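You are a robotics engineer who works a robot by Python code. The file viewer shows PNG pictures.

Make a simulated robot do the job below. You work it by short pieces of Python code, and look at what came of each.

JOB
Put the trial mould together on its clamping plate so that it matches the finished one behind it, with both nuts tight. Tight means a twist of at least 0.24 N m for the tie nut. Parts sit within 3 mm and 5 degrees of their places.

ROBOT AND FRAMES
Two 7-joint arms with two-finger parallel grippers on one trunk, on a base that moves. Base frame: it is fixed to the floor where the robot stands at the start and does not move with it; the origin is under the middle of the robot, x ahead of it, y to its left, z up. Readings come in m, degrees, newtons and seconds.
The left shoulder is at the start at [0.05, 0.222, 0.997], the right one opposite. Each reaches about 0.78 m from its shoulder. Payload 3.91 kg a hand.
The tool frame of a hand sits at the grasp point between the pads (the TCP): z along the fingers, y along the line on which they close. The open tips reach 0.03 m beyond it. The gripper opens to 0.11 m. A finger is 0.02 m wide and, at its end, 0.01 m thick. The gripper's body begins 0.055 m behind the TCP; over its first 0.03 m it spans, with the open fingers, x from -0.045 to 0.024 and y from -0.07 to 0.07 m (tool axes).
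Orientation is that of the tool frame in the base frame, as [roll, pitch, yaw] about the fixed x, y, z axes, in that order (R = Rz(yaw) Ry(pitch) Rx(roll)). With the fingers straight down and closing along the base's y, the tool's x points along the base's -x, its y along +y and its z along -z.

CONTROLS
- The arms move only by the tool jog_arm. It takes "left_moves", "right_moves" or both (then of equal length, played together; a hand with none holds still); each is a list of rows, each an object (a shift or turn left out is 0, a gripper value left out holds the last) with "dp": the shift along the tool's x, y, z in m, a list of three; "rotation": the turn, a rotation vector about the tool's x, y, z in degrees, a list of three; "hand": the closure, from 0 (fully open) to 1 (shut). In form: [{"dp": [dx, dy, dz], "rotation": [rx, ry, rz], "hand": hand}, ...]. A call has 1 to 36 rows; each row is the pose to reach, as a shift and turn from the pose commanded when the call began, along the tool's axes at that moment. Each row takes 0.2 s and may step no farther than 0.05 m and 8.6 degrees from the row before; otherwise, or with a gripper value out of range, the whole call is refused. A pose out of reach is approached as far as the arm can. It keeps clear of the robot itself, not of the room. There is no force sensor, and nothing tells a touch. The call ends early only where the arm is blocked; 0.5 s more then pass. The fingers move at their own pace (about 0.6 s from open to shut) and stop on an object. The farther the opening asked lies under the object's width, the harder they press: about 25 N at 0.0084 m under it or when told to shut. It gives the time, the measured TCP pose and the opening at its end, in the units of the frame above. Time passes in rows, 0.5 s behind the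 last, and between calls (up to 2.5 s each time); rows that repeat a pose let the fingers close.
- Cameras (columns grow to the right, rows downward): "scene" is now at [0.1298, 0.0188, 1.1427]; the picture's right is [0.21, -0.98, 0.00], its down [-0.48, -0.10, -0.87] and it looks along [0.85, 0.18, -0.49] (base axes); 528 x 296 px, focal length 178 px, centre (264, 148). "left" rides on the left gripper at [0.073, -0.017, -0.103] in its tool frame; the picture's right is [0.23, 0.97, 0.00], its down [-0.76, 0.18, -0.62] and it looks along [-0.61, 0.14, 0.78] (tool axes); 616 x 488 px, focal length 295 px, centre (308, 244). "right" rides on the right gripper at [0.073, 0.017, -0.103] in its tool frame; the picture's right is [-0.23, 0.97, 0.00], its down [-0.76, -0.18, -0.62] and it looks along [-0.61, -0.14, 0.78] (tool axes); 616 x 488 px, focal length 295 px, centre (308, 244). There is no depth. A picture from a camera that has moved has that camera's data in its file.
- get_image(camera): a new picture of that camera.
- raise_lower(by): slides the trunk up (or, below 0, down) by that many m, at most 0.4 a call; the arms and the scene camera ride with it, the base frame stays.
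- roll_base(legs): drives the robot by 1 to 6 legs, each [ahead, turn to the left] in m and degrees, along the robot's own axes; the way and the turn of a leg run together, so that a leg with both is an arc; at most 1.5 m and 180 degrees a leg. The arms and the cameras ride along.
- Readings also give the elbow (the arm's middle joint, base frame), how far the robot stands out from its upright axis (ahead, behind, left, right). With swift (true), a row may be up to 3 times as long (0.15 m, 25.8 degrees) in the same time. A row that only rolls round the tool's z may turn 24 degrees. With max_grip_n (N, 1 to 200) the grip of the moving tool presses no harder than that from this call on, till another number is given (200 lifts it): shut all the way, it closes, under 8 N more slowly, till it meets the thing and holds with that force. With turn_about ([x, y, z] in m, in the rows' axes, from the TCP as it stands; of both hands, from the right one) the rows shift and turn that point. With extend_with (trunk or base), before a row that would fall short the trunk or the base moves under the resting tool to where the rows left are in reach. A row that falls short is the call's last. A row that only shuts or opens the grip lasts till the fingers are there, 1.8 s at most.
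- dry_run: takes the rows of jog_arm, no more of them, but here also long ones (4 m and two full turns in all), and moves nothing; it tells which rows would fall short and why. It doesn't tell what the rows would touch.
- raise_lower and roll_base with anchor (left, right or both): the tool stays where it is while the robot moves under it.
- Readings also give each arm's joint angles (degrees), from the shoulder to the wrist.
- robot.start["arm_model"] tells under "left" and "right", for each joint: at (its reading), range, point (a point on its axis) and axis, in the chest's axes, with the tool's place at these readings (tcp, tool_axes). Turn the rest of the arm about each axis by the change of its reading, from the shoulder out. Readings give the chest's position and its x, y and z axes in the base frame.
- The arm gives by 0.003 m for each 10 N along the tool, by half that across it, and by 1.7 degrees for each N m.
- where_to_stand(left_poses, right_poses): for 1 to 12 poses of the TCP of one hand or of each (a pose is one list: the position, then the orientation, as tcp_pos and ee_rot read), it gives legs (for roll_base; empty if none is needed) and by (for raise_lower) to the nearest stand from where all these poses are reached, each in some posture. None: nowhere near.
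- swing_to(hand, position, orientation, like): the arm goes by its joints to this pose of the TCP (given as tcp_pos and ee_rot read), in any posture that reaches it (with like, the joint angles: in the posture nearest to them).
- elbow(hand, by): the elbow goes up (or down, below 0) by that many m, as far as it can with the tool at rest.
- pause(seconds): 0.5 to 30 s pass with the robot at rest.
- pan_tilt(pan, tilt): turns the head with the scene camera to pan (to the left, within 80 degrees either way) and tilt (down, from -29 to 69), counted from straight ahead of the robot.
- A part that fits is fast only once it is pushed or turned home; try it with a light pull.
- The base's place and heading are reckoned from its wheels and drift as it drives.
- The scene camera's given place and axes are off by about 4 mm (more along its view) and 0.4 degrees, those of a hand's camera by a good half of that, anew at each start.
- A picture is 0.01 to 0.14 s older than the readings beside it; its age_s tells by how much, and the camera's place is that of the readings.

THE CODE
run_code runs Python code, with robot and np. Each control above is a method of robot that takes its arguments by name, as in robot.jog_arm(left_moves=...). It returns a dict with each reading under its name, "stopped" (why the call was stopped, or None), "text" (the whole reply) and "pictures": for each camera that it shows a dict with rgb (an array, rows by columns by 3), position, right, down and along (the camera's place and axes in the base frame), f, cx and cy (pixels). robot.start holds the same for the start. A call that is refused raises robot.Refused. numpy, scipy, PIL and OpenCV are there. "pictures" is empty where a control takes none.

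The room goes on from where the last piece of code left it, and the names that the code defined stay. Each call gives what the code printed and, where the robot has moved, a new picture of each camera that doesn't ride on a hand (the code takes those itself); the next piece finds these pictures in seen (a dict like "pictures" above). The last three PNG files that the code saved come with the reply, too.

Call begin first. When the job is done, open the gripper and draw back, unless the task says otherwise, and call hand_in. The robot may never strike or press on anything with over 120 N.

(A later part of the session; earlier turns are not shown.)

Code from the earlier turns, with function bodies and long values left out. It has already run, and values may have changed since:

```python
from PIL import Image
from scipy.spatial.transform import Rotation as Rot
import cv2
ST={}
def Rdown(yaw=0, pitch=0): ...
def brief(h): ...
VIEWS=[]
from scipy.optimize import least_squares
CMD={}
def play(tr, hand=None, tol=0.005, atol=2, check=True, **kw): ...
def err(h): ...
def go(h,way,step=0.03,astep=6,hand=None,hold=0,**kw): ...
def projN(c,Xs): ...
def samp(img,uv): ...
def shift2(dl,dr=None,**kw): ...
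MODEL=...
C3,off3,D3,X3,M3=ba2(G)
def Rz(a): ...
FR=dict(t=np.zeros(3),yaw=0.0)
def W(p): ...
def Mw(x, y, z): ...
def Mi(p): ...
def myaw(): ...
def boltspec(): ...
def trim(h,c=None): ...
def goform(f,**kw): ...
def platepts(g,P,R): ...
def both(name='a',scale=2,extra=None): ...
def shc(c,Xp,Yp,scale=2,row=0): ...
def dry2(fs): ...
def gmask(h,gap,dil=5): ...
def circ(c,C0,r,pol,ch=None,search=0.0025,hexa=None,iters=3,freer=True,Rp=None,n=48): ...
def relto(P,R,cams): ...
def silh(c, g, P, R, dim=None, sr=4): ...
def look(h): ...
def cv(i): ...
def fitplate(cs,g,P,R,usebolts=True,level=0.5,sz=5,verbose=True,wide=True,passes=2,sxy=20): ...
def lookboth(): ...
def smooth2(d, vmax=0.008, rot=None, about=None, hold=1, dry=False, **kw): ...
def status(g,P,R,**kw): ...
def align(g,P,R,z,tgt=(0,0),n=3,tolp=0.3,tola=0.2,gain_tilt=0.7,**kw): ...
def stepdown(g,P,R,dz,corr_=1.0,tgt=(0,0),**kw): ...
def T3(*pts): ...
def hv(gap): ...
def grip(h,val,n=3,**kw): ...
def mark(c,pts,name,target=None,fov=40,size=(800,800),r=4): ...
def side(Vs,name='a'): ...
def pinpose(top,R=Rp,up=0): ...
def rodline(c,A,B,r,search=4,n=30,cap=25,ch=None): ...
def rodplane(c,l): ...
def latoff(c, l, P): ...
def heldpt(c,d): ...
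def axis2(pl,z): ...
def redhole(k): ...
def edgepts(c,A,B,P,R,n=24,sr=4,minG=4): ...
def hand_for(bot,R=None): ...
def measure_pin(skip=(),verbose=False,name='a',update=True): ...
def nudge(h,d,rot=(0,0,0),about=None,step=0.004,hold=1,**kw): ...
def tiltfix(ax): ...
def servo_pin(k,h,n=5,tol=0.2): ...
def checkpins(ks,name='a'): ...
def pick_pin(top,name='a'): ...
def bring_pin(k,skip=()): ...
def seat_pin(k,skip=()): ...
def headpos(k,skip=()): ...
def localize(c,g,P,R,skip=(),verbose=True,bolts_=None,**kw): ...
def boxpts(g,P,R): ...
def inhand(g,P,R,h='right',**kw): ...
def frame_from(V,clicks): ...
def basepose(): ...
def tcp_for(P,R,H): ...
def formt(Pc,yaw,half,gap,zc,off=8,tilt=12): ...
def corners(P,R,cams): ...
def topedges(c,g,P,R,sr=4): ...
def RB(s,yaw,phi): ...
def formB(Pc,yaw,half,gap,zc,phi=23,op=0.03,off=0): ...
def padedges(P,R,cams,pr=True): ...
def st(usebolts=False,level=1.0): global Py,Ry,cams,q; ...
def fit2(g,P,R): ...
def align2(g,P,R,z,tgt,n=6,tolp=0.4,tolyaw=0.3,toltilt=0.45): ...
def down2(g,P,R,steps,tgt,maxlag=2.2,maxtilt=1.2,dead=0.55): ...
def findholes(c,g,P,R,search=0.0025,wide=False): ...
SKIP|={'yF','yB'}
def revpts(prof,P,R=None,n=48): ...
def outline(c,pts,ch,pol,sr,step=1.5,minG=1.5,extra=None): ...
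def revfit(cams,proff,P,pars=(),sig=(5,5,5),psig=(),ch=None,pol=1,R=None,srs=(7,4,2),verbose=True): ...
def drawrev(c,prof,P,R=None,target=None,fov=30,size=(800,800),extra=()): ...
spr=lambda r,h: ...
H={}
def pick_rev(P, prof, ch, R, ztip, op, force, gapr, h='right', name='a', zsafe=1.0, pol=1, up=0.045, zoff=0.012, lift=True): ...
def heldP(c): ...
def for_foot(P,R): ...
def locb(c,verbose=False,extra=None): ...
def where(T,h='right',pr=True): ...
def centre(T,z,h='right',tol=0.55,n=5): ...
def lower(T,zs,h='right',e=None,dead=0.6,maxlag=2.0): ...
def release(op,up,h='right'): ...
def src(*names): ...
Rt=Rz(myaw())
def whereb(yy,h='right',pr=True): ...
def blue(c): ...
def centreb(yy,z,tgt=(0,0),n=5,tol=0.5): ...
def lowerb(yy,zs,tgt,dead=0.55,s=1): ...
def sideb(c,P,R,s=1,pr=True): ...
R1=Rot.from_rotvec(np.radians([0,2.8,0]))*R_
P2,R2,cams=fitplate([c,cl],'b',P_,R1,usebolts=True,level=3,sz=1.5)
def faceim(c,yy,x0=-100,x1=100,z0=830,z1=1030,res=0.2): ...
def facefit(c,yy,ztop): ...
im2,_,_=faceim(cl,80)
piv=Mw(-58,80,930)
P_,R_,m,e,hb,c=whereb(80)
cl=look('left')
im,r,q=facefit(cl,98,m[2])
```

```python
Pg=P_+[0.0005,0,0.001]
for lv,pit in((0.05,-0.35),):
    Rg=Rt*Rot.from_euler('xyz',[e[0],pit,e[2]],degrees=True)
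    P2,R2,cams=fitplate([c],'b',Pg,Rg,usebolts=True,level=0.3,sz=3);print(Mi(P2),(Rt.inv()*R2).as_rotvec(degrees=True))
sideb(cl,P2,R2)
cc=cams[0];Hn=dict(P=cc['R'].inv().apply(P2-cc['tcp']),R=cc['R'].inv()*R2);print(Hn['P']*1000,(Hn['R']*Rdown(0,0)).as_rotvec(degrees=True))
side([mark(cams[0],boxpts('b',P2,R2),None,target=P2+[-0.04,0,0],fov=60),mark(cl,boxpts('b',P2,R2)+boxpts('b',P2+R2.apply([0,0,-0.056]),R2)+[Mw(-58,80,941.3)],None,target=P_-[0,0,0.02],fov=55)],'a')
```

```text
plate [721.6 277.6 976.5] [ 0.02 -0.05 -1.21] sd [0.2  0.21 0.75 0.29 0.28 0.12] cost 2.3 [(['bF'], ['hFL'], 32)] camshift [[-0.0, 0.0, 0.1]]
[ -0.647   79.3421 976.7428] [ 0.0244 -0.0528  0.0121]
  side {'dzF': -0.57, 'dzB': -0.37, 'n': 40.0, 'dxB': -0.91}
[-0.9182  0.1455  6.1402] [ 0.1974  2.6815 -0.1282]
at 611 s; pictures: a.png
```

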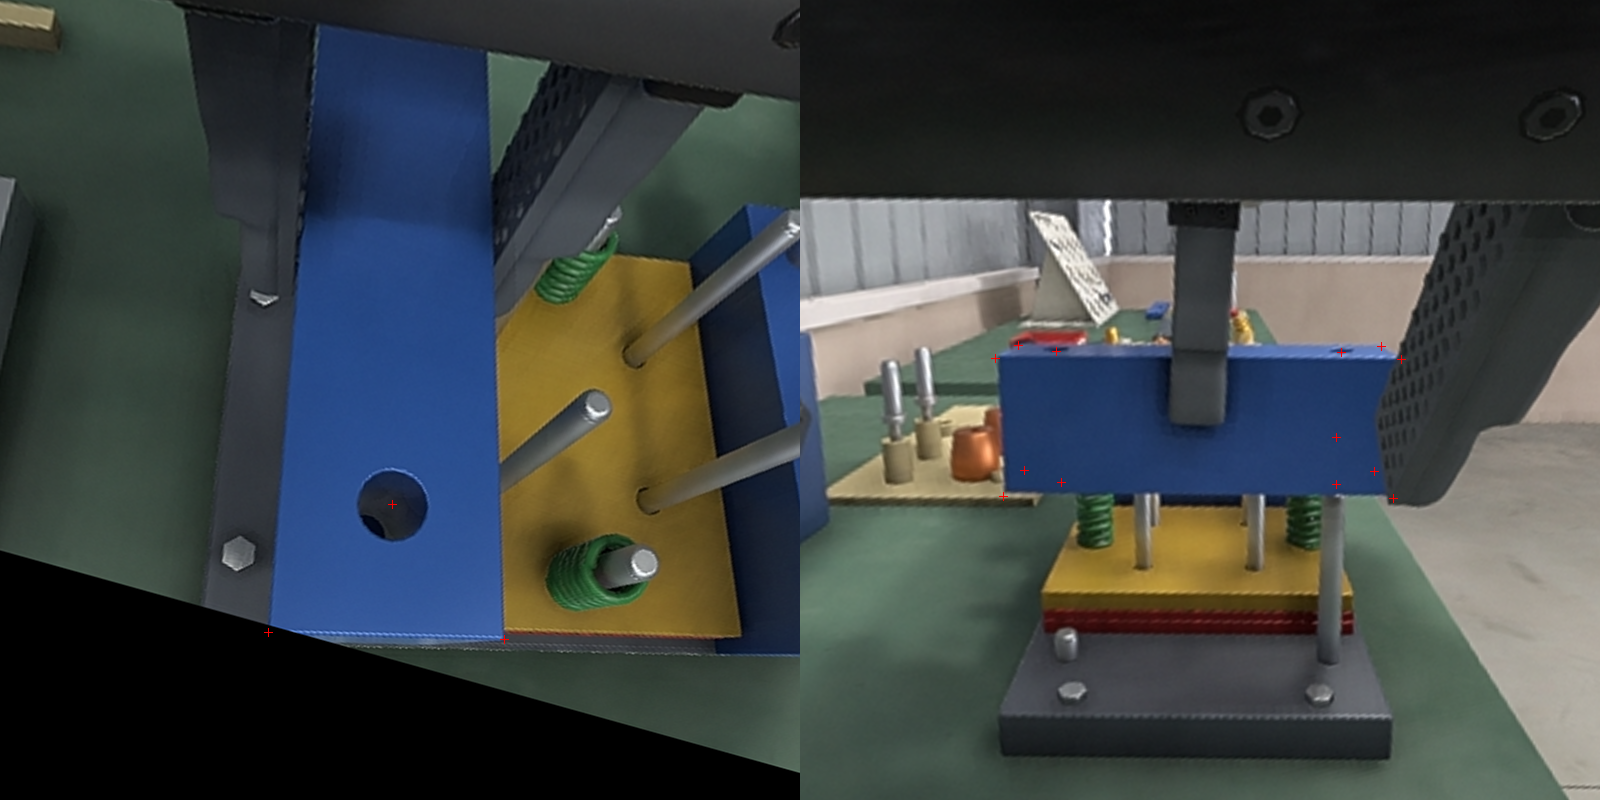

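```python
H.update(Hn)
def centreF(yy,sx,z,tol=0.3,n=8):
    P,R,m,e,hb,c=whereb(yy)
    for i in range(n):
        ex=hb[0 if sx<0 else 1][:2]
        if np.abs(ex).max()<tol: break
        d=Rz(myaw()).apply(np.r_[-ex*(np.abs(ex)>tol*0.7)*0.7,(z-m[2])*(abs(z-m[2])>0.8)*0.7])
        nudge('right',d/1000);P,R,m,e,hb,c=whereb(yy)
    return P,R,m,e,hb,c
P_,R_,m,e,hb,c=centreF(80,-1,976.5)
cl=look('left');sideb(cl,P_,R_)
```

```text
top [ -0.64  -0.66 976.69] rot [ 0.03 -0.05  0.01] F [ -0.6  -0.6 920.6] B [ -0.6  -0.6 920.7] bolts 1 err [ 1.5 -0.7  0.1]
top [ -0.58   0.13 977.74] rot [-0.07 -0.02  0.14] F [ -0.6  -0.1 921.7] B [ -0.6   0.2 921.8] bolts 1 err [-0.5  0.1 -0.5]
top [ -0.7    0.18 975.87] rot [-0.08 -0.04  0.22] F [ -0.7  -0.1 919.8] B [ -0.7   0.3 919.9] bolts 1 err [0.8 0.3 0.7]
top [ -0.25   0.83 976.01] rot [-0.18  0.    0.31] F [ -0.3   0.3 920. ] B [ -0.3   1.  920. ] bolts 1 err [0.6 0.8 0.9]
top [ -0.23   0.84 976.15] rot [-0.19 -0.02  0.33] F [ -0.2   0.3 920.1] B [ -0.2   1.  920.2] bolts 1 err [0.5 1.  1. ]
top [ -0.23   0.86 976.16] rot [-0.19 -0.03  0.34] F [ -0.2   0.3 920.1] B [ -0.2   1.  920.2] bolts 1 err [0.5 1.2 1.1]
top [ -0.09  -0.21 976.53] rot [-0.06 -0.08  0.22] F [ -0.   -0.5 920.5] B [ -0.   -0.  920.6] bolts 1 err [ 0.6  0.2 -0.5]
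top [ -0.1   -0.2  976.55] rot [-0.1  -0.08  0.22] F [ -0.   -0.5 920.5] B [ -0.   -0.1 920.6] bolts 1 err [ 0.5 -0.2 -0.6]
top [  0.35   0.78 976.25] rot [-0.19 -0.07  0.15] F [  0.4   0.4 920.2] B [  0.4   0.7 920.3] bolts 1 err [ 0.6  1.2 -0.8]
  side {'dzF': -0.14, 'dzB': -0.23, 'n': 34.0, 'dxB': -0.79}
at 615 s; pictures: scene
```

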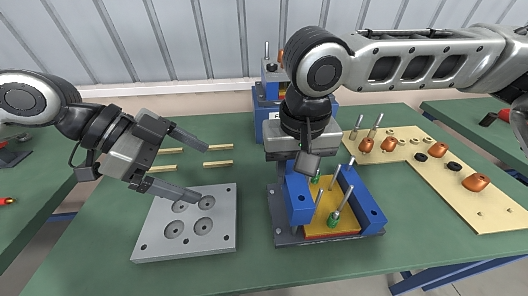

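```python
def wiggle(h,d,amp=0.0006,n=6,turns=1,**kw):
    p,R=CMD[h];d=np.array(d,float);rows=[]
    for i in range(1,n+1):
        a=2*np.pi*turns*i/n;rows.append((p+d*i/n+amp*np.array([np.cos(a),np.sin(a),0]),R))
    rows+=[(p+d,R)]
    return play({h:rows},**kw)
s0=sideb(cl,P_,R_)
for k in range(6):
    ex=hb[0][:2];z0=m[2]
    wiggle('right',np.r_[-ex*0.5,-1.5]/1000,tol=0.012)
    P_,R_,m,e,hb,c=whereb(80);cl=look('left');s1=sideb(cl,P_,R_)
    tl=(s1['dzF']-s1['dzB'])-(s0['dzF']-s0['dzB'])
    if tl>1.2 or err('right')[0][2]>2.5: print('caught',tl);break
side([mark(c,boxpts('b',P_,R_),None,target=P_,fov=80),mark(cl,boxpts('b',P_,R_)+boxpts('b',P_-[0,0,0.056],R_)+[Mw(-58,80,941.3)],None,target=P_-[0,0,0.02],fov=55)],'a')
```

```text
side {'dzF': -0.14, 'dzB': -0.23, 'n': 34.0, 'dxB': -0.79}
top [ -0.18   0.17 974.12] rot [-0.06 -0.01  0.13] F [ -0.2  -0.  918.1] B [ -0.2   0.2 918.1] bolts 1 err [-0.6  0.7  0.4]
  side {'dzF': -0.29, 'dzB': 0.16, 'n': 40.0, 'dxB': -0.93}
top [  0.59   0.   973.  ] rot [-0.06  0.04  0.17] F [  0.6  -0.2 917. ] B [  0.6   0.1 917. ] bolts 1 err [-0.7  0.5 -0.4]
  side {'dzF': 0.13, 'dzB': -0.05, 'n': 40.0, 'dxB': -0.93}
top [ -0.41  -0.07 971.34] rot [-0.02 -0.05  0.19] F [ -0.4  -0.3 915.3] B [ -0.4   0.1 915.4] bolts 1 err [ 0.1  0.5 -0.4]
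  side {'dzF': 0.3, 'dzB': 0.35, 'n': 40.0, 'dxB': -0.93}
top [ -0.19   0.19 970.22] rot [-0.07 -0.06  0.15] F [ -0.1  -0.  914.2] B [ -0.1   0.3 914.3] bolts 1 err [ 0.1  0.  -0. ]
  side {'dzF': 0.39, 'dzB': 0.58, 'n': 31.0, 'dxB': -0.83}
top [ -0.01   0.24 967.92] rot [-0.11 -0.03  0.16] F [  0.   -0.  911.9] B [  0.    0.3 912. ] bolts 1 err [-0.9  1.1 -0.1]
  side {'dzF': 0.72, 'dzB': 0.49, 'n': 40.0, 'dxB': -1.04}
top [  0.21   0.13 966.36] rot [-0.13 -0.01  0.11] F [  0.2  -0.1 910.4] B [  0.2   0.1 910.4] bolts 1 err [-0.3 -0.  -0.9]
  side {'dzF': 0.94, 'dzB': 0.07, 'n': 40.0, 'dxB': -1.02}
at 624 s; pictures: scene, a.png
```

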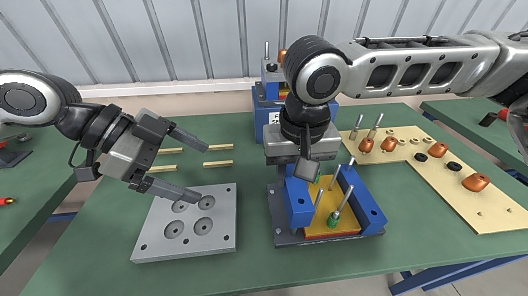

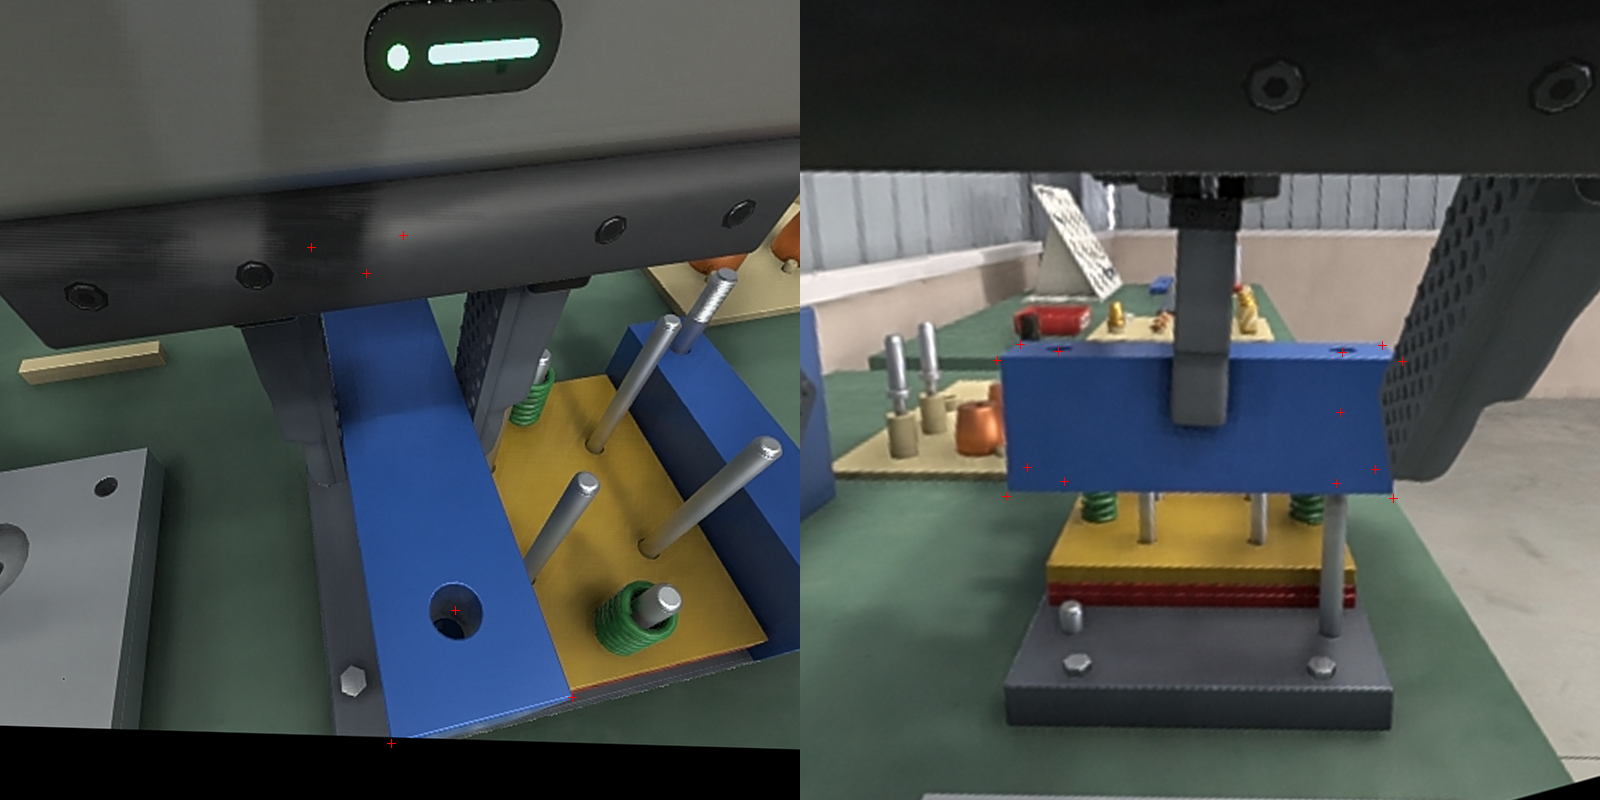

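```python
P_,R_,c,cl,ok=lowerb(80,[962,957,951,944,937,930,923,916,911,908,905,901,897.5,895.5],(0,0),dead=0.5)
side([mark(c,boxpts('b',P_,R_),None,target=P_,fov=80),mark(cl,boxpts('b',P_,R_)+boxpts('b',P_-[0,0,0.056],R_)+[Mw(-58,80,941.3)],None,target=P_-[0,0,0.0],fov=55)],'a');print(ok)
```

```text
top [ -0.52   0.68 961.78] rot [-0.24 -0.09  0.28] F [ -0.4   0.2 905.7] B [ -0.4   0.7 905.9] bolts 1 err [-0.3  1.2 -0.8]
  side {'dzF': 1.5, 'dzB': 1.06, 'n': 19.0, 'dxB': -0.84}
top [  0.15   0.5  957.04] rot [-0.09  0.01  0.19] F [  0.1   0.2 901.1] B [  0.1   0.6 901. ] bolts 1 err [-0.5  0.4 -0.6]
  side {'dzF': 1.42, 'dzB': 1.43, 'n': 21.0, 'dxB': -0.96}
top [  0.79  -0.41 952.2 ] rot [-0.13  0.07  0.18] F [  0.7  -0.7 896.3] B [  0.7  -0.3 896.1] bolts 1 err [-0.   0.2  0.2]
  side {'dzF': 0.88, 'dzB': 1.24, 'n': 20.0, 'dxF': 0.43, 'dxB': -0.79}
top [  0.55  -0.4  943.26] rot [-0.12 -0.    0.24] F [  0.5  -0.8 887.3] B [  0.5  -0.3 887.3] bolts 1 err [ 0.1 -0.5 -1.4]
  side {'dzF': 0.75, 'dzB': 0.54, 'n': 27.0, 'dxF': 0.55, 'dxB': -0.72}
top [ -0.25   0.3  937.05] rot [-0.21 -0.06  0.11] F [ -0.2  -0.  881. ] B [ -0.2   0.2 881.1] bolts 1 err [-0.4  0.1 -0.6]
  side {'dzF': 0.61, 'dzB': 0.18, 'n': 31.0, 'dxF': 0.69, 'dxB': -0.73}
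top [ -0.48  -0.53 931.15] rot [-0.1  -0.14  0.15] F [ -0.3  -0.8 875. ] B [ -0.3  -0.5 875.3] bolts 1 err [-0.7  0.4 -0.4]
  side {'dzF': 4.58, 'dzB': 2.23, 'n': 32.0, 'dxF': 0.73, 'dxB': -0.68}
HANG
False
at 630 s; pictures: scene, a.png
```

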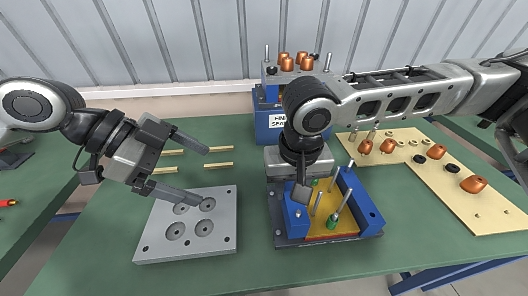

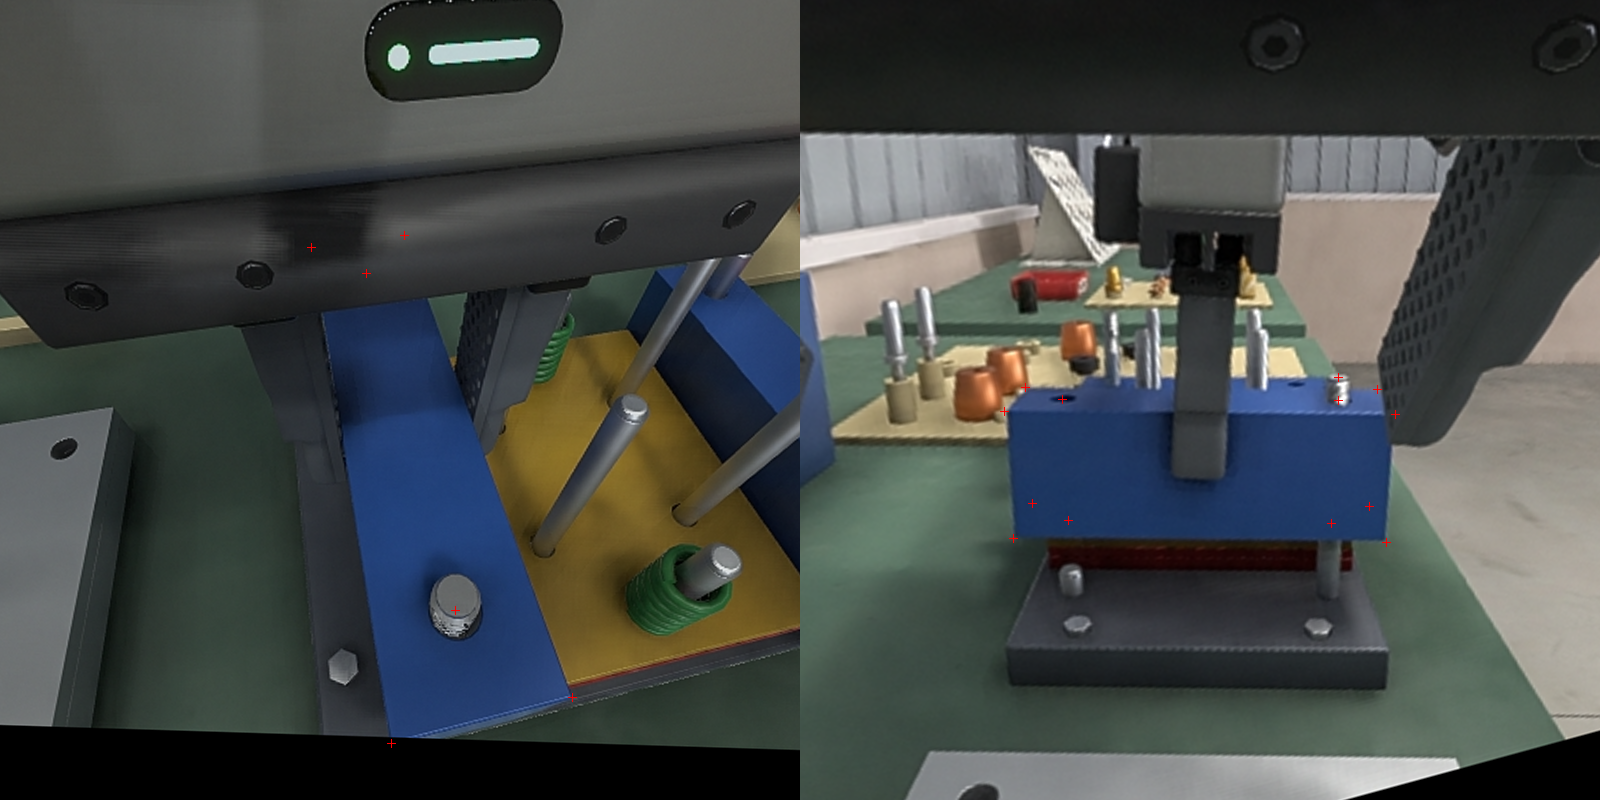

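```python
_sideb_top=sideb
def sideb(c,P,R,s=1,pr=True):
    img=blue(c);out={}
    t=np.linspace(-6,6,97);xs=np.arange(-72,73,3.);pts=np.array([(x,s*18,-56) for x in xs],float)
    Q=P+R.apply((pts[:,None]+t[None,:,None]*np.array([0,0,-1.])).reshape(-1,3)/1000)
    uv=projN(c,Q).reshape(len(pts),-1,2);v=samp(img,uv);e=[]
    for row in v:
        a,b=row[:12].mean(),row[-12:].mean();e.append(t[0]+12*np.mean(np.clip((row-b)/(a-b),0,1)) if a>0.2 and a-b>0.15 else np.nan)
    e=np.array(e);ok=~np.isnan(e)
    if ok.sum()>10:
        r=least_squares(lambda k:k[0]+k[1]*xs[ok]/58-e[ok],[np.median(e[ok]),0],loss='cauchy',f_scale=0.3);out['dzF']=-(r.x[0]-r.x[1]);out['dzB']=-(r.x[0]+r.x[1]);out['n']=ok.sum()
    if pr: print('  side',{k:round(float(v),2) for k,v in out.items()})
    return out
sideb(cl,P_,R_)
P_,R_,c,cl,ok=lowerb(80,[924,917,911,908,905,901,897.5,895.5],(0,0),dead=0.5)
side([mark(c,boxpts('b',P_,R_),None,target=P_,fov=80),mark(cl,boxpts('b',P_,R_)+boxpts('b',P_-[0,0,0.056],R_)+[Mw(-58,80,941.3)],None,target=P_-[0,0,0.0],fov=55)],'a');print(ok)
```

```text
side {'dzF': -0.41, 'dzB': -0.15, 'n': 49.0}
top [ -0.2    0.5  923.08] rot [-0.17  0.03  0.16] F [ -0.2   0.2 867.1] B [ -0.2   0.5 867.1] bolts 1 err [ 0.5  1.5 -0.7]
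  side {'dzF': 1.82, 'dzB': 1.99, 'n': 49.0}
HANG
False
at 631 s; pictures: scene, a.png
```

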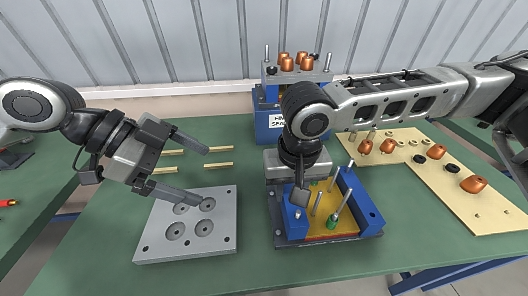

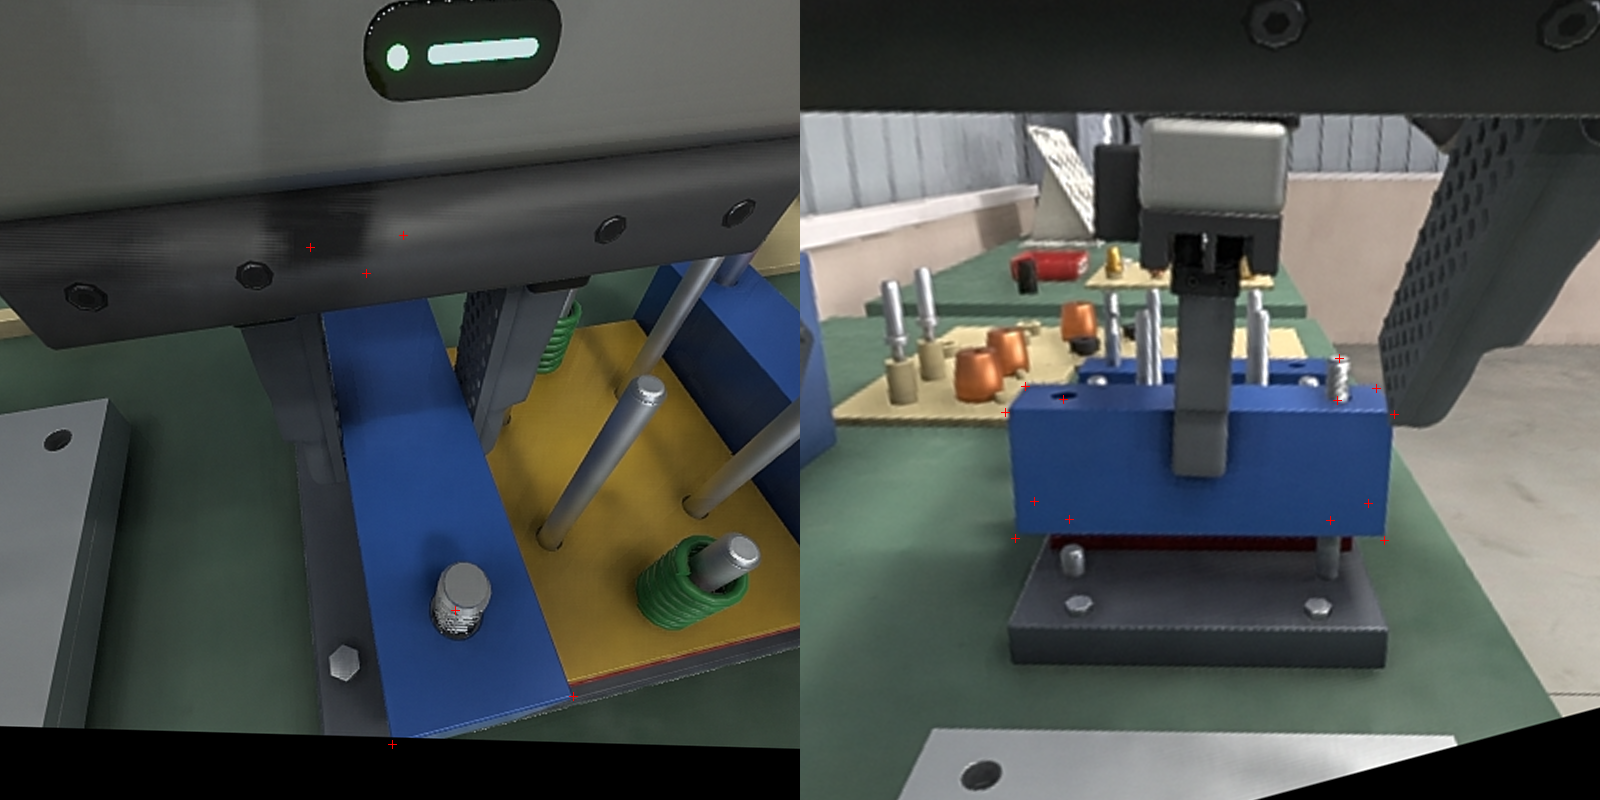

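```python
def lowerb(yy,zs,tgt,dead=0.55,s=1):
    P,R,m,e,hb,c=whereb(yy,pr=False);cl=look('left');VIEWS.pop();s0=sideb(cl,P,R,s,pr=False)
    for z in zs:
        ex=m[:2]-[tgt[0],yy+tgt[1]]
        d=Rz(myaw()).apply(np.r_[-ex*(np.abs(ex)>dead)*0.7,z-m[2]])
        nudge('right',d/1000,rot=[0,0,-e[2]*0.7*(abs(e[2])>0.3)],about=P,step=0.003 if m[2]-z<7 else 0.007,tol=0.012)
        P,R,m,e,hb,c=whereb(yy);cl=look('left');VIEWS.pop();s1=sideb(cl,P,R,s)
        bad=m[2]-z>2
        if 'dzF' in s1 and 'dzF' in s0:
            bad|=abs((s1['dzB']-s1['dzF'])-(s0['dzB']-s0['dzF']))>1.6 or (s1['dzB']+s1['dzF']-s0['dzB']-s0['dzF'])/2>3
        if bad: print('HANG');return P,R,c,cl,False
    return P,R,c,cl,True
P_,R_,c,cl,ok=lowerb(80,[917,911,908,905,901,897.5,895.5],(0,0),dead=0.5)
side([mark(c,boxpts('b',P_,R_),None,target=P_,fov=80),mark(cl,boxpts('b',P_,R_)+boxpts('b',P_-[0,0,0.056],R_)+[Mw(-58,80,941.3)],None,target=P_-[0,0,0.0],fov=55)],'a');print(ok)
```

```text
top [ -0.31  -0.46 918.14] rot [-0.04 -0.04  0.11] F [ -0.3  -0.6 862.1] B [ -0.3  -0.4 862.2] bolts 1 err [-1.5 -0.2  0.5]
  side {'dzF': 1.39, 'dzB': 1.68, 'n': 49.0}
top [ -0.35  -0.41 911.06] rot [-0.06 -0.04  0.27] F [ -0.3  -0.7 855. ] B [ -0.3  -0.2 855.1] bolts 1 err [0.3 1.1 1. ]
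  side {'dzF': 0.86, 'dzB': 1.19, 'n': 49.0}
top [ -0.61  -0.56 908.54] rot [-0.09 -0.11  0.14] F [ -0.5  -0.8 852.4] B [ -0.5  -0.5 852.6] bolts 1 err [0.2 0.5 0.4]
  side {'dzF': -0.18, 'dzB': 0.07, 'n': 49.0}
top [ -0.37  -0.34 904.31] rot [-0.11 -0.06  0.31] F [ -0.3  -0.8 848.2] B [ -0.3  -0.1 848.4] bolts 1 err [-0.1 -0.1  0.3]
  side {'dzF': 0.45, 'dzB': 0.71, 'n': 49.0}
top [ -0.57  -0.69 901.06] rot [-0.   -0.15  0.04] F [ -0.4  -0.7 844.9] B [ -0.4  -0.7 845.2] bolts 1 err [-0.5 -0.2  1.1]
  side {'dzF': 0.77, 'dzB': 0.68, 'n': 49.0}
top [ -0.09  -0.44 896.38] rot [-0.07  0.05  0.17] F [ -0.1  -0.7 840.4] B [ -0.1  -0.3 840.3] bolts 1 err [-1.2 -1.  -0.1]
  side {'dzF': 1.57, 'dzB': 1.98, 'n': 49.0}
top [  0.31   0.58 895.67] rot [-0.15 -0.01  0.27] F [  0.3   0.2 839.7] B [  0.3   0.7 839.7] bolts 1 err [ 0.1  1.  -0.2]
  side {'dzF': 1.87, 'dzB': 2.16, 'n': 49.0}
True
at 636 s; pictures: scene, a.png
```

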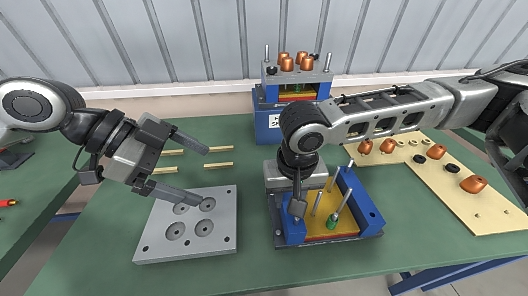

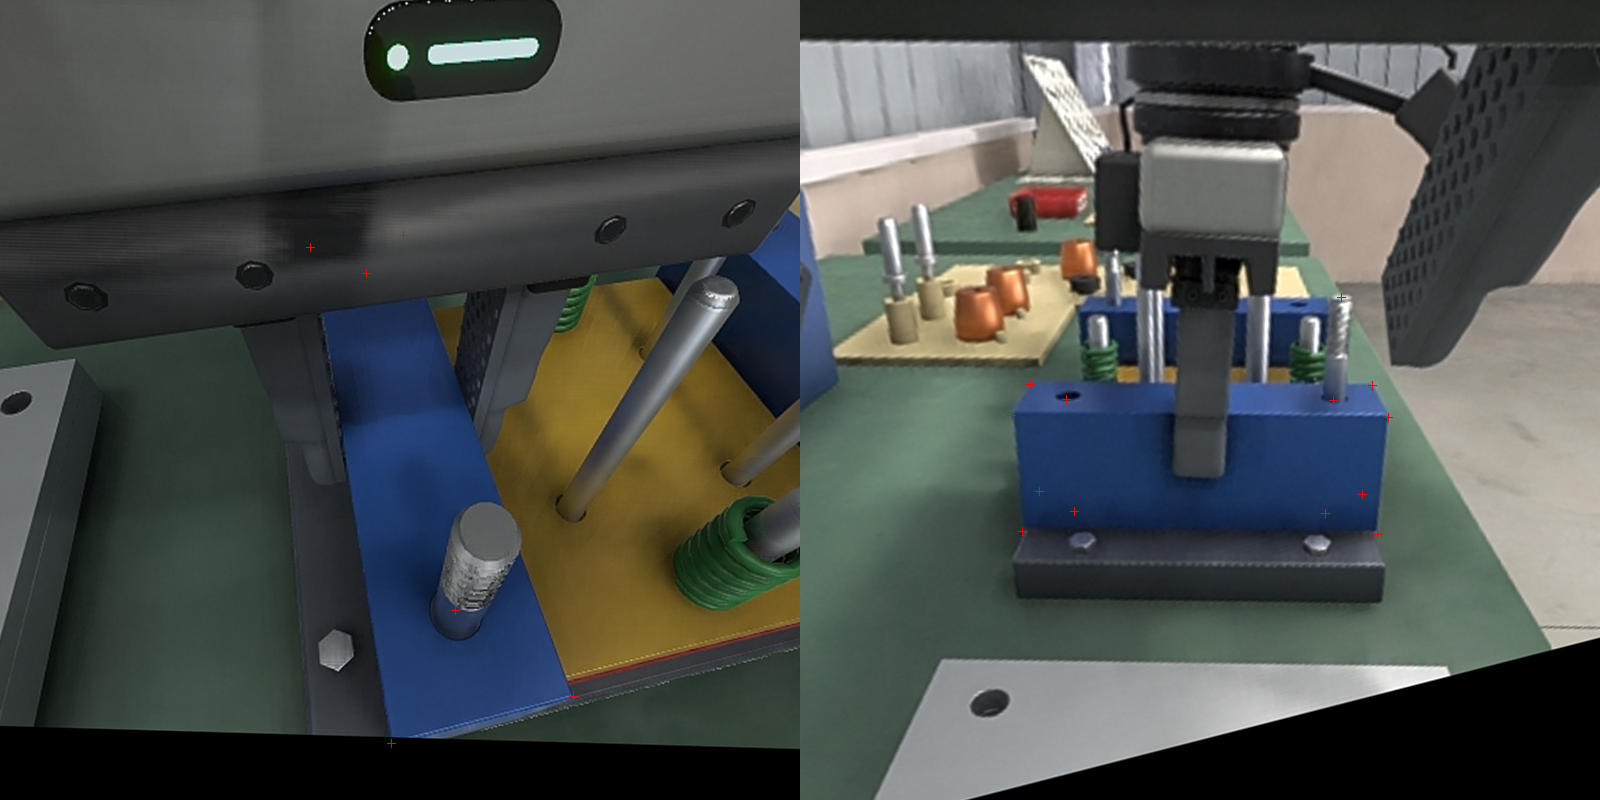

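```python
release(0.048,0.11)
go('right',[(Mw(0,0,1020),Rdown(0,0))],hold=1,hand=hv(0.1))
c=look('right');cl=look('left')
SKIP.add('bF')
Pr,Rr,cams=fitplate([c,cl],'b',Mw(0,80,895.3),Rt,usebolts=True,level=0.5,sz=3);print(Mi(Pr),(Rt.inv()*Rr).as_rotvec(degrees=True))
SKIP.discard('bF')
side([mark(cams[0],boxpts('b',Mw(0,80,895.3),Rt)+boxpts('b',Mw(0,-80,895.3),Rt),None,target=Mw(0,0,895),fov=80),mark(cams[1],boxpts('b',Mw(0,80,895.3),Rt),None,target=Pr,fov=50)],'a')
brief('right');brief('left');print(ST['robot x, y, heading'],ST['chest position']);print(MODEL['g']);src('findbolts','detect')
```

```text
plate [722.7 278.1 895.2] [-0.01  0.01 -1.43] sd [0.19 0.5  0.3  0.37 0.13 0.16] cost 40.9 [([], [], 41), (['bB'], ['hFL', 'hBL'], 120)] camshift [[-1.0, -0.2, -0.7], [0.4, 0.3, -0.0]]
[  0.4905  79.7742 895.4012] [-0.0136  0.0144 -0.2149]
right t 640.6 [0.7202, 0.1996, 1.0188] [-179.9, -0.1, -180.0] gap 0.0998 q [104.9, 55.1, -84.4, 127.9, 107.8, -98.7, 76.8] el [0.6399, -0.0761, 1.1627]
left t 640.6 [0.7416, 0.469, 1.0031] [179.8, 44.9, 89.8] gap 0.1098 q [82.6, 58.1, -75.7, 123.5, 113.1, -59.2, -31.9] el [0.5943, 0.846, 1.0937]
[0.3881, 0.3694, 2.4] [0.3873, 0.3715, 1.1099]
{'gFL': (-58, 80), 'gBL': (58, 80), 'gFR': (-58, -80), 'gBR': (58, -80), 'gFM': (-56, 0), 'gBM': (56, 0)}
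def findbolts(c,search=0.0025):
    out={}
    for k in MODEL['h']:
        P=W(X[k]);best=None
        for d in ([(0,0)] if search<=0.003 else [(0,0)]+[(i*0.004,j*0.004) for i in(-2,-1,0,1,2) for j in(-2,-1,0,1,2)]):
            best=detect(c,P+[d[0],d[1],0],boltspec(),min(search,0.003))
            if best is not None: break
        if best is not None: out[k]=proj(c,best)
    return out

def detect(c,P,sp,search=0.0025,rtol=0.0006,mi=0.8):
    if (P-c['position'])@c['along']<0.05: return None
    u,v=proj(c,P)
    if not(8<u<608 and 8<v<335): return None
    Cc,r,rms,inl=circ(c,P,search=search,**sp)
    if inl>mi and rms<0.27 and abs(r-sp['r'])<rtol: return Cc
at 641 s; pictures: scene, a.png
```

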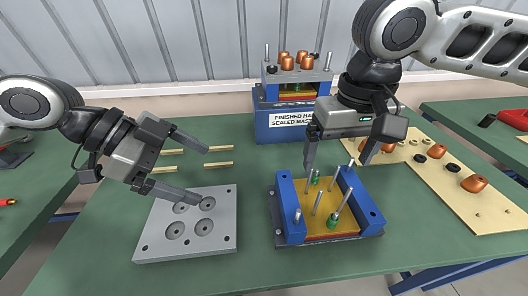

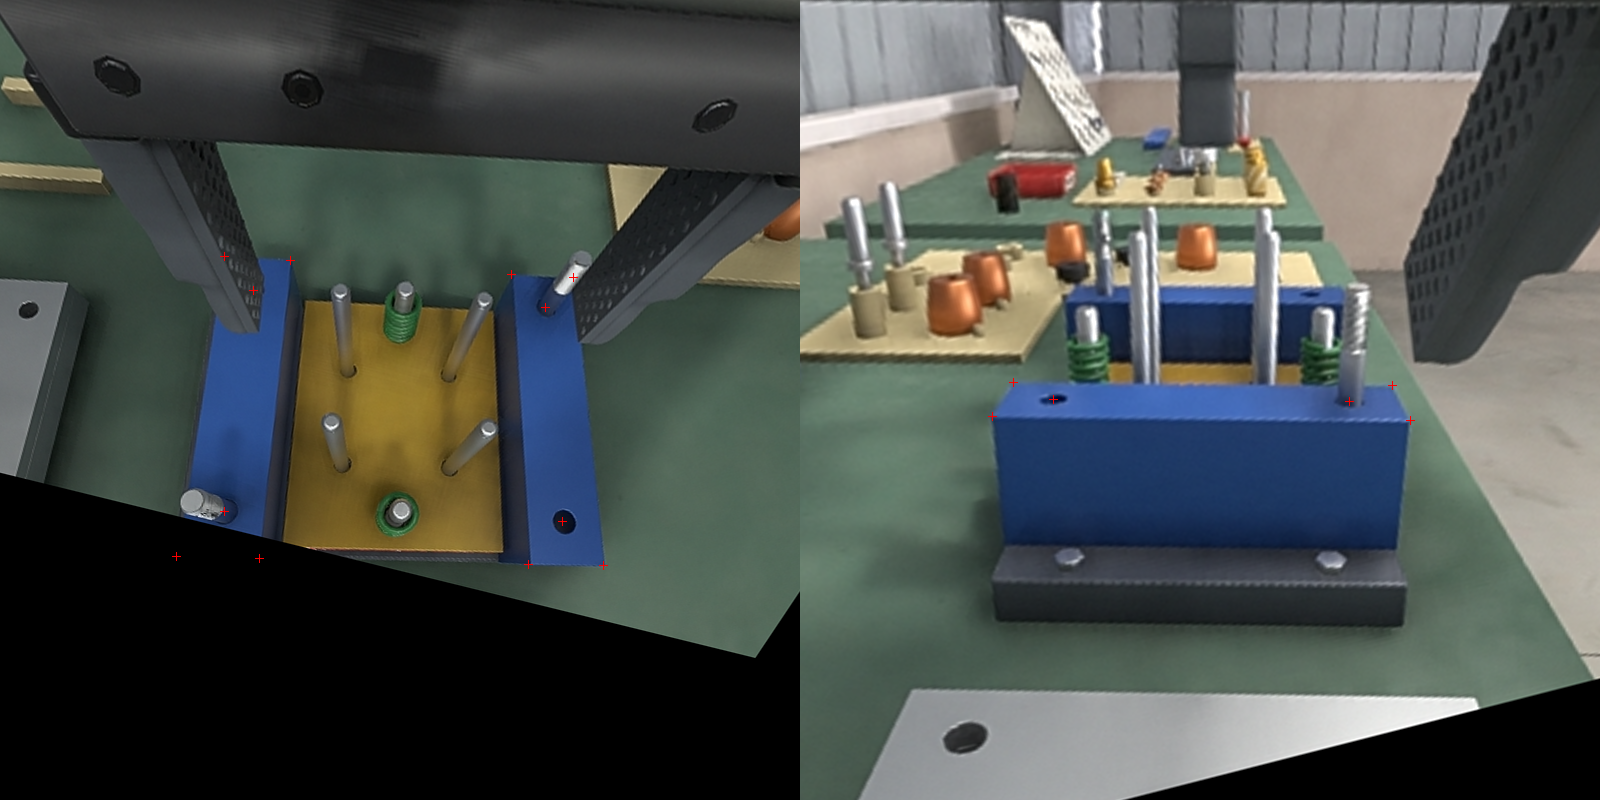

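```python
PHI=28;OP=0.07
Pg=W(M3['g'][:3]/1000);yg=M3['g'][3]+FR['yaw'];Rg=Rz(yg)
f=formB(Pg,yg,98,18,Pg[2]+0.07,phi=PHI,op=OP)
fh=formB(Pg,yg,98,18,Pg[2]+0.13,phi=PHI,op=OP)
flow=formB(Pg,yg,98,-8,Pg[2]-0.027,phi=PHI,op=OP)
fend=[formB(Pg,yg,98,-8,0.965,phi=PHI,op=OP),formB(Mw(0,0,0),yg,98,-8,0.965,phi=PHI,op=OP),formB(Mw(0,0,0),yg,98,-8,0.892,phi=PHI,op=OP)]
dry2([fh,f,flow]+fend)
go('left',[(fh[0][0]+[0,0.03,0],fh[0][1])],hand=hv(OP),hold=0)
go('right',[fh[1]],hand=hv(OP),hold=0)
goform(f,hold=1,step=0.02);trim('left');trim('right')
cs=lookboth()
Pg,Rg,cams=fitplate(cs,'g',Pg,Rg,usebolts=True,level=0.02,sz=1)
side([mark(c,boxpts('g',Pg,Rg),None,target=Pg,fov=90) for c in cams],'a');brief('left');brief('right')
```

```text
every row is in reach
plate [726.7 498.3 857.2] [ 0.   -0.01 -1.15] sd [0.17 0.17 0.39 0.02 0.02 0.05] cost 6.7 [(['gFL', 'gBL', 'gBR', 'gFM', 'gBM'], [], 75), (['gBL', 'gFR', 'gBR', 'gFM', 'gBM'], ['hFL', 'hBL'], 77)] camshift [[0.5, 0.1, -0.0], [-0.6, 0.1, -1.5]]
left t 647.7 [0.7268, 0.5991, 0.9681] [-151.9, 0.0, 178.4] gap 0.0702 q [86.1, 74.3, -81.1, 123.1, 112.0, -75.1, 43.1] el [0.5189, 0.8841, 1.1085]
right t 647.7 [0.7253, 0.3997, 0.9692] [152.4, 0.0, 178.7] gap 0.07 q [92.0, 32.0, -87.0, 122.3, 91.5, -64.9, 94.5] el [0.7186, 0.0238, 1.1255]
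at 648 s; pictures: scene, a.png
```

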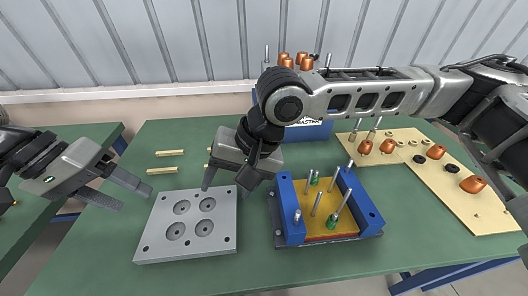

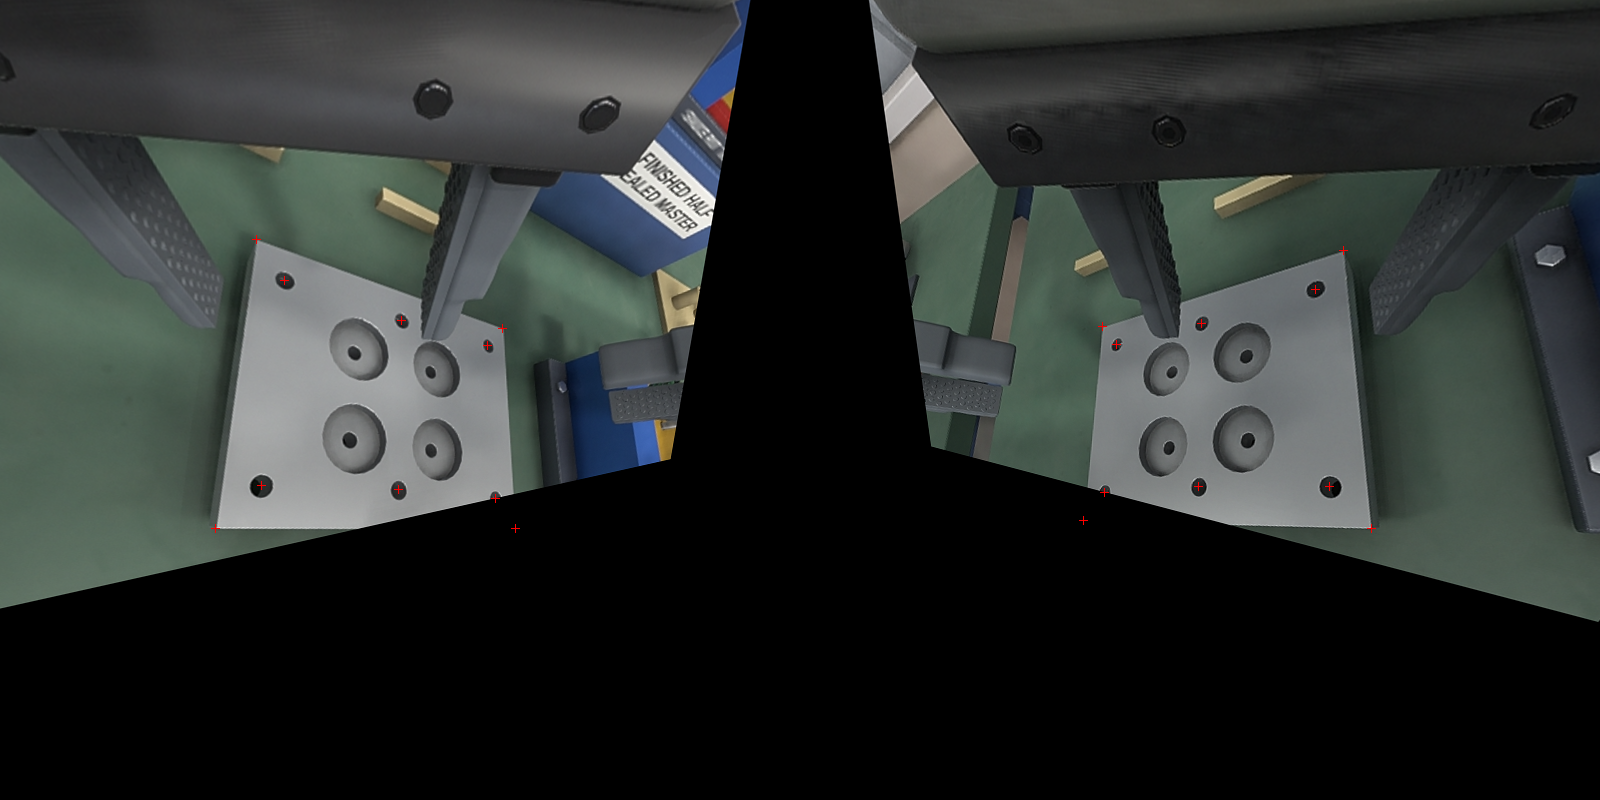

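```python
yg=Rg.as_euler('xyz',degrees=True)[2]
goform(formB(Pg,yg,98,12,Pg[2]+0.01,phi=PHI,op=OP),step=0.015,hold=1)
cs=lookboth();Pg,Rg,cams=fitplate(cs,'g',Pg,Rg,usebolts=True,level=0.02,sz=0.3)
q=padedges(Pg,Rg,cams)
def padfix(q,cams,R,want,rot=True,gain=1.0):
    w=[]
    for qq,c,s in zip(q,cams,(1,-1)):
        h=c['hand'];d=R.apply((np.array([want[0],s*want[1],want[2]])-qq)/1000)*gain
        Q=(R*RB(s,0,PHI)*c['R'].inv()) if rot else Rot.identity()
        if np.degrees(Q.magnitude())<0.3: Q=Rot.identity()
        p,Rh=CMD[h];e=p+Rh.apply([0,s*OP/2,0.0295]);w.append((e+d+Q.apply(p-e),Q*Rh))
    return w
goform(padfix(q,cams,Rg,(0,108,-20)),step=0.008,hold=1)
cs=lookboth();Pg,Rg,cams=fitplate(cs,'g',Pg,Rg,usebolts=True,level=0.02,sz=0.3)
q=padedges(Pg,Rg,cams)
goform(padfix(q,cams,Rg,(0,104,-27)),step=0.004,hold=1)
cs=lookboth();Pg,Rg,cams=fitplate(cs,'g',Pg,Rg,usebolts=True,level=0.02,sz=0.3)
q=padedges(Pg,Rg,cams)
side([mark(c,boxpts('g',Pg,Rg)+boxpts('g',Pg-[0,0,0.024],Rg)[:4],None,target=Pg+[0,s*0.06,0],fov=90) for c,s in zip(cams,(1,-1))],'a')
```

```text
plate [726.9 498.3 857.2] [ 0.01 -0.   -1.2 ] sd [0.16 0.19 0.27 0.02 0.02 0.05] cost 12.5 [(['gFL', 'gBL', 'gBR', 'gFM'], [], 63), (['gBL', 'gFR', 'gBR', 'gFM'], ['hFL'], 65)] camshift [[1.7, 1.7, 0.5], [-1.7, -1.3, -0.7]]
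   left pad edge [  0.1 108.7   9.8] rot [-0.07  0.02  0.17] gap 0.0702 cmd err [-0.3  0.3  0. ] [-0.1   0.    0.15]
   right pad edge [  -1.1 -110.2    9.4] rot [ 0.19 -0.11 -0.05] gap 0.07 cmd err [-1.5  1.4 -0.2] [ 0.2  -0.   -0.05]
plate [726.4 498.2 857.3] [ 0.01 -0.01 -1.15] sd [0.5  0.71 0.27 0.02 0.02 0.04] cost 6.4 [(['gFL', 'gBL', 'gBR', 'gFM'], [], 41), (['gBL', 'gFR', 'gFM'], [], 41)] camshift [[-0.1, 0.8, -0.2], [0.1, -0.8, -0.4]]
   left pad edge [ -0.1 108.7 -20.2] rot [-0.06 -0.06  0.18] gap 0.0702 cmd err [-0.  -0.5  0.1] [-0.1   0.    0.15]
   right pad edge [  -0.4 -107.6  -20.5] rot [ 0.21 -0.15 -0.04] gap 0.07 cmd err [-1.3 -0.1 -0.3] [ 0.2  -0.   -0.05]
plate [727.9 497.3 857.3] [-0.    0.   -1.18] sd [0.5  0.59 0.28 0.02 0.02 0.04] cost 5.1 [(['gFL', 'gBR', 'gFM'], [], 37), (['gBL', 'gFR', 'gFM'], [], 41)] camshift [[0.0, 0.5, 0.9], [-0.0, -0.5, -1.2]]
   left pad edge [  0.7 104.  -27. ] rot [-0.08  0.05  0.17] gap 0.0702 cmd err [ 0.9 -0.7 -0.6] [-0.1   0.    0.15]
   right pad edge [  -0.1 -103.4  -26.9] rot [ 0.17 -0.05 -0.05] gap 0.07 cmd err [-0.7  0.7 -1.9] [ 0.2  -0.   -0.05]
at 651 s; pictures: scene, a.png
```

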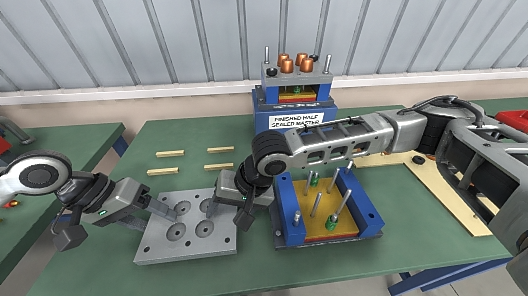

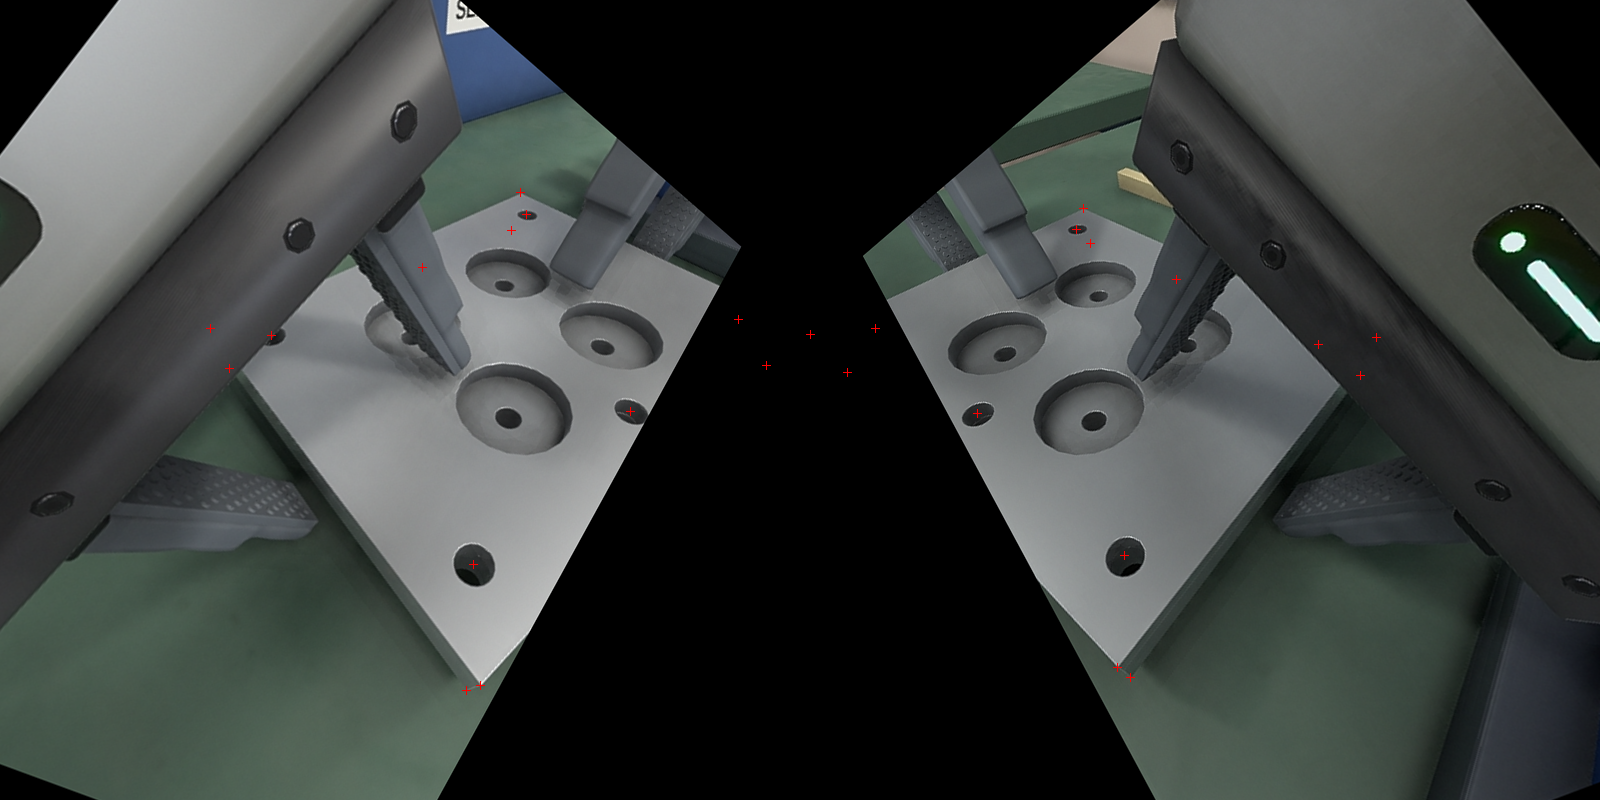

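```python
def squeeze(d,dz=0,step=0.002):
    v=Rz(yg).apply([0,d/1000,0]);return shift2(-v+[0,0,dz/1000],v+[0,0,dz/1000],step=step,hold=1,tol=0.025,atol=5)
def fitg(P,R,**kw):
    P,R,cams=fitplate(lookboth(),'g',P,R,usebolts=True,level=2,sz=3,verbose=False,**kw);q=padedges(P,R,cams,False)
    e=(Rz(myaw()).inv()*R).as_rotvec(degrees=True)
    print('P',np.round(P*1000,1),'rot',np.round(e,2),'pads',*[np.round(x,1) for x in q],'gaps',[c['gap'] for c in cams],'err',err('left')[0],err('right')[0])
    return P,R,cams
squeeze(7,-0.8);Pg,Rg,cams=fitg(Pg,Rg)
squeeze(4);Pg,Rg,cams=fitg(Pg,Rg)
squeeze(3);Pg,Rg,cams=fitg(Pg,Rg)
side([mark(c,boxpts('g',Pg,Rg)+boxpts('g',Pg-[0,0,0.024],Rg)[:4],None,target=Pg+[0,s*0.098,-0.024],fov=40) for c,s in zip(cams,(1,-1))],'a')
```

```text
P [727.7 498.  857.6] rot [-0.03 -0.01  0.15] pads [  0.8  97.4 -27.8] [  0.2 -96.3 -27.6] gaps [0.0702, 0.07] err [ 1.2 -1.4  0.1] [-0.5  1.4 -0.3]
P [727.  498.3 857.1] rot [ 0.05 -0.07  0.07] pads [  0.7  96.1 -28.1] [  0.6 -95.7 -28.7] gaps [0.071, 0.0711] err [-0.   1.8 -0.6] [-1.9 -0.3 -1.5]
P [727.7 498.3 857.5] rot [ 0.04 -0.1   0.06] pads [  0.8  95.8 -28.3] [  1.  -95.3 -29.3] gaps [0.0718, 0.0717] err [ 0.6  3.6 -1.3] [-0.8 -3.6 -2.5]
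at 654 s; pictures: scene, a.png
```

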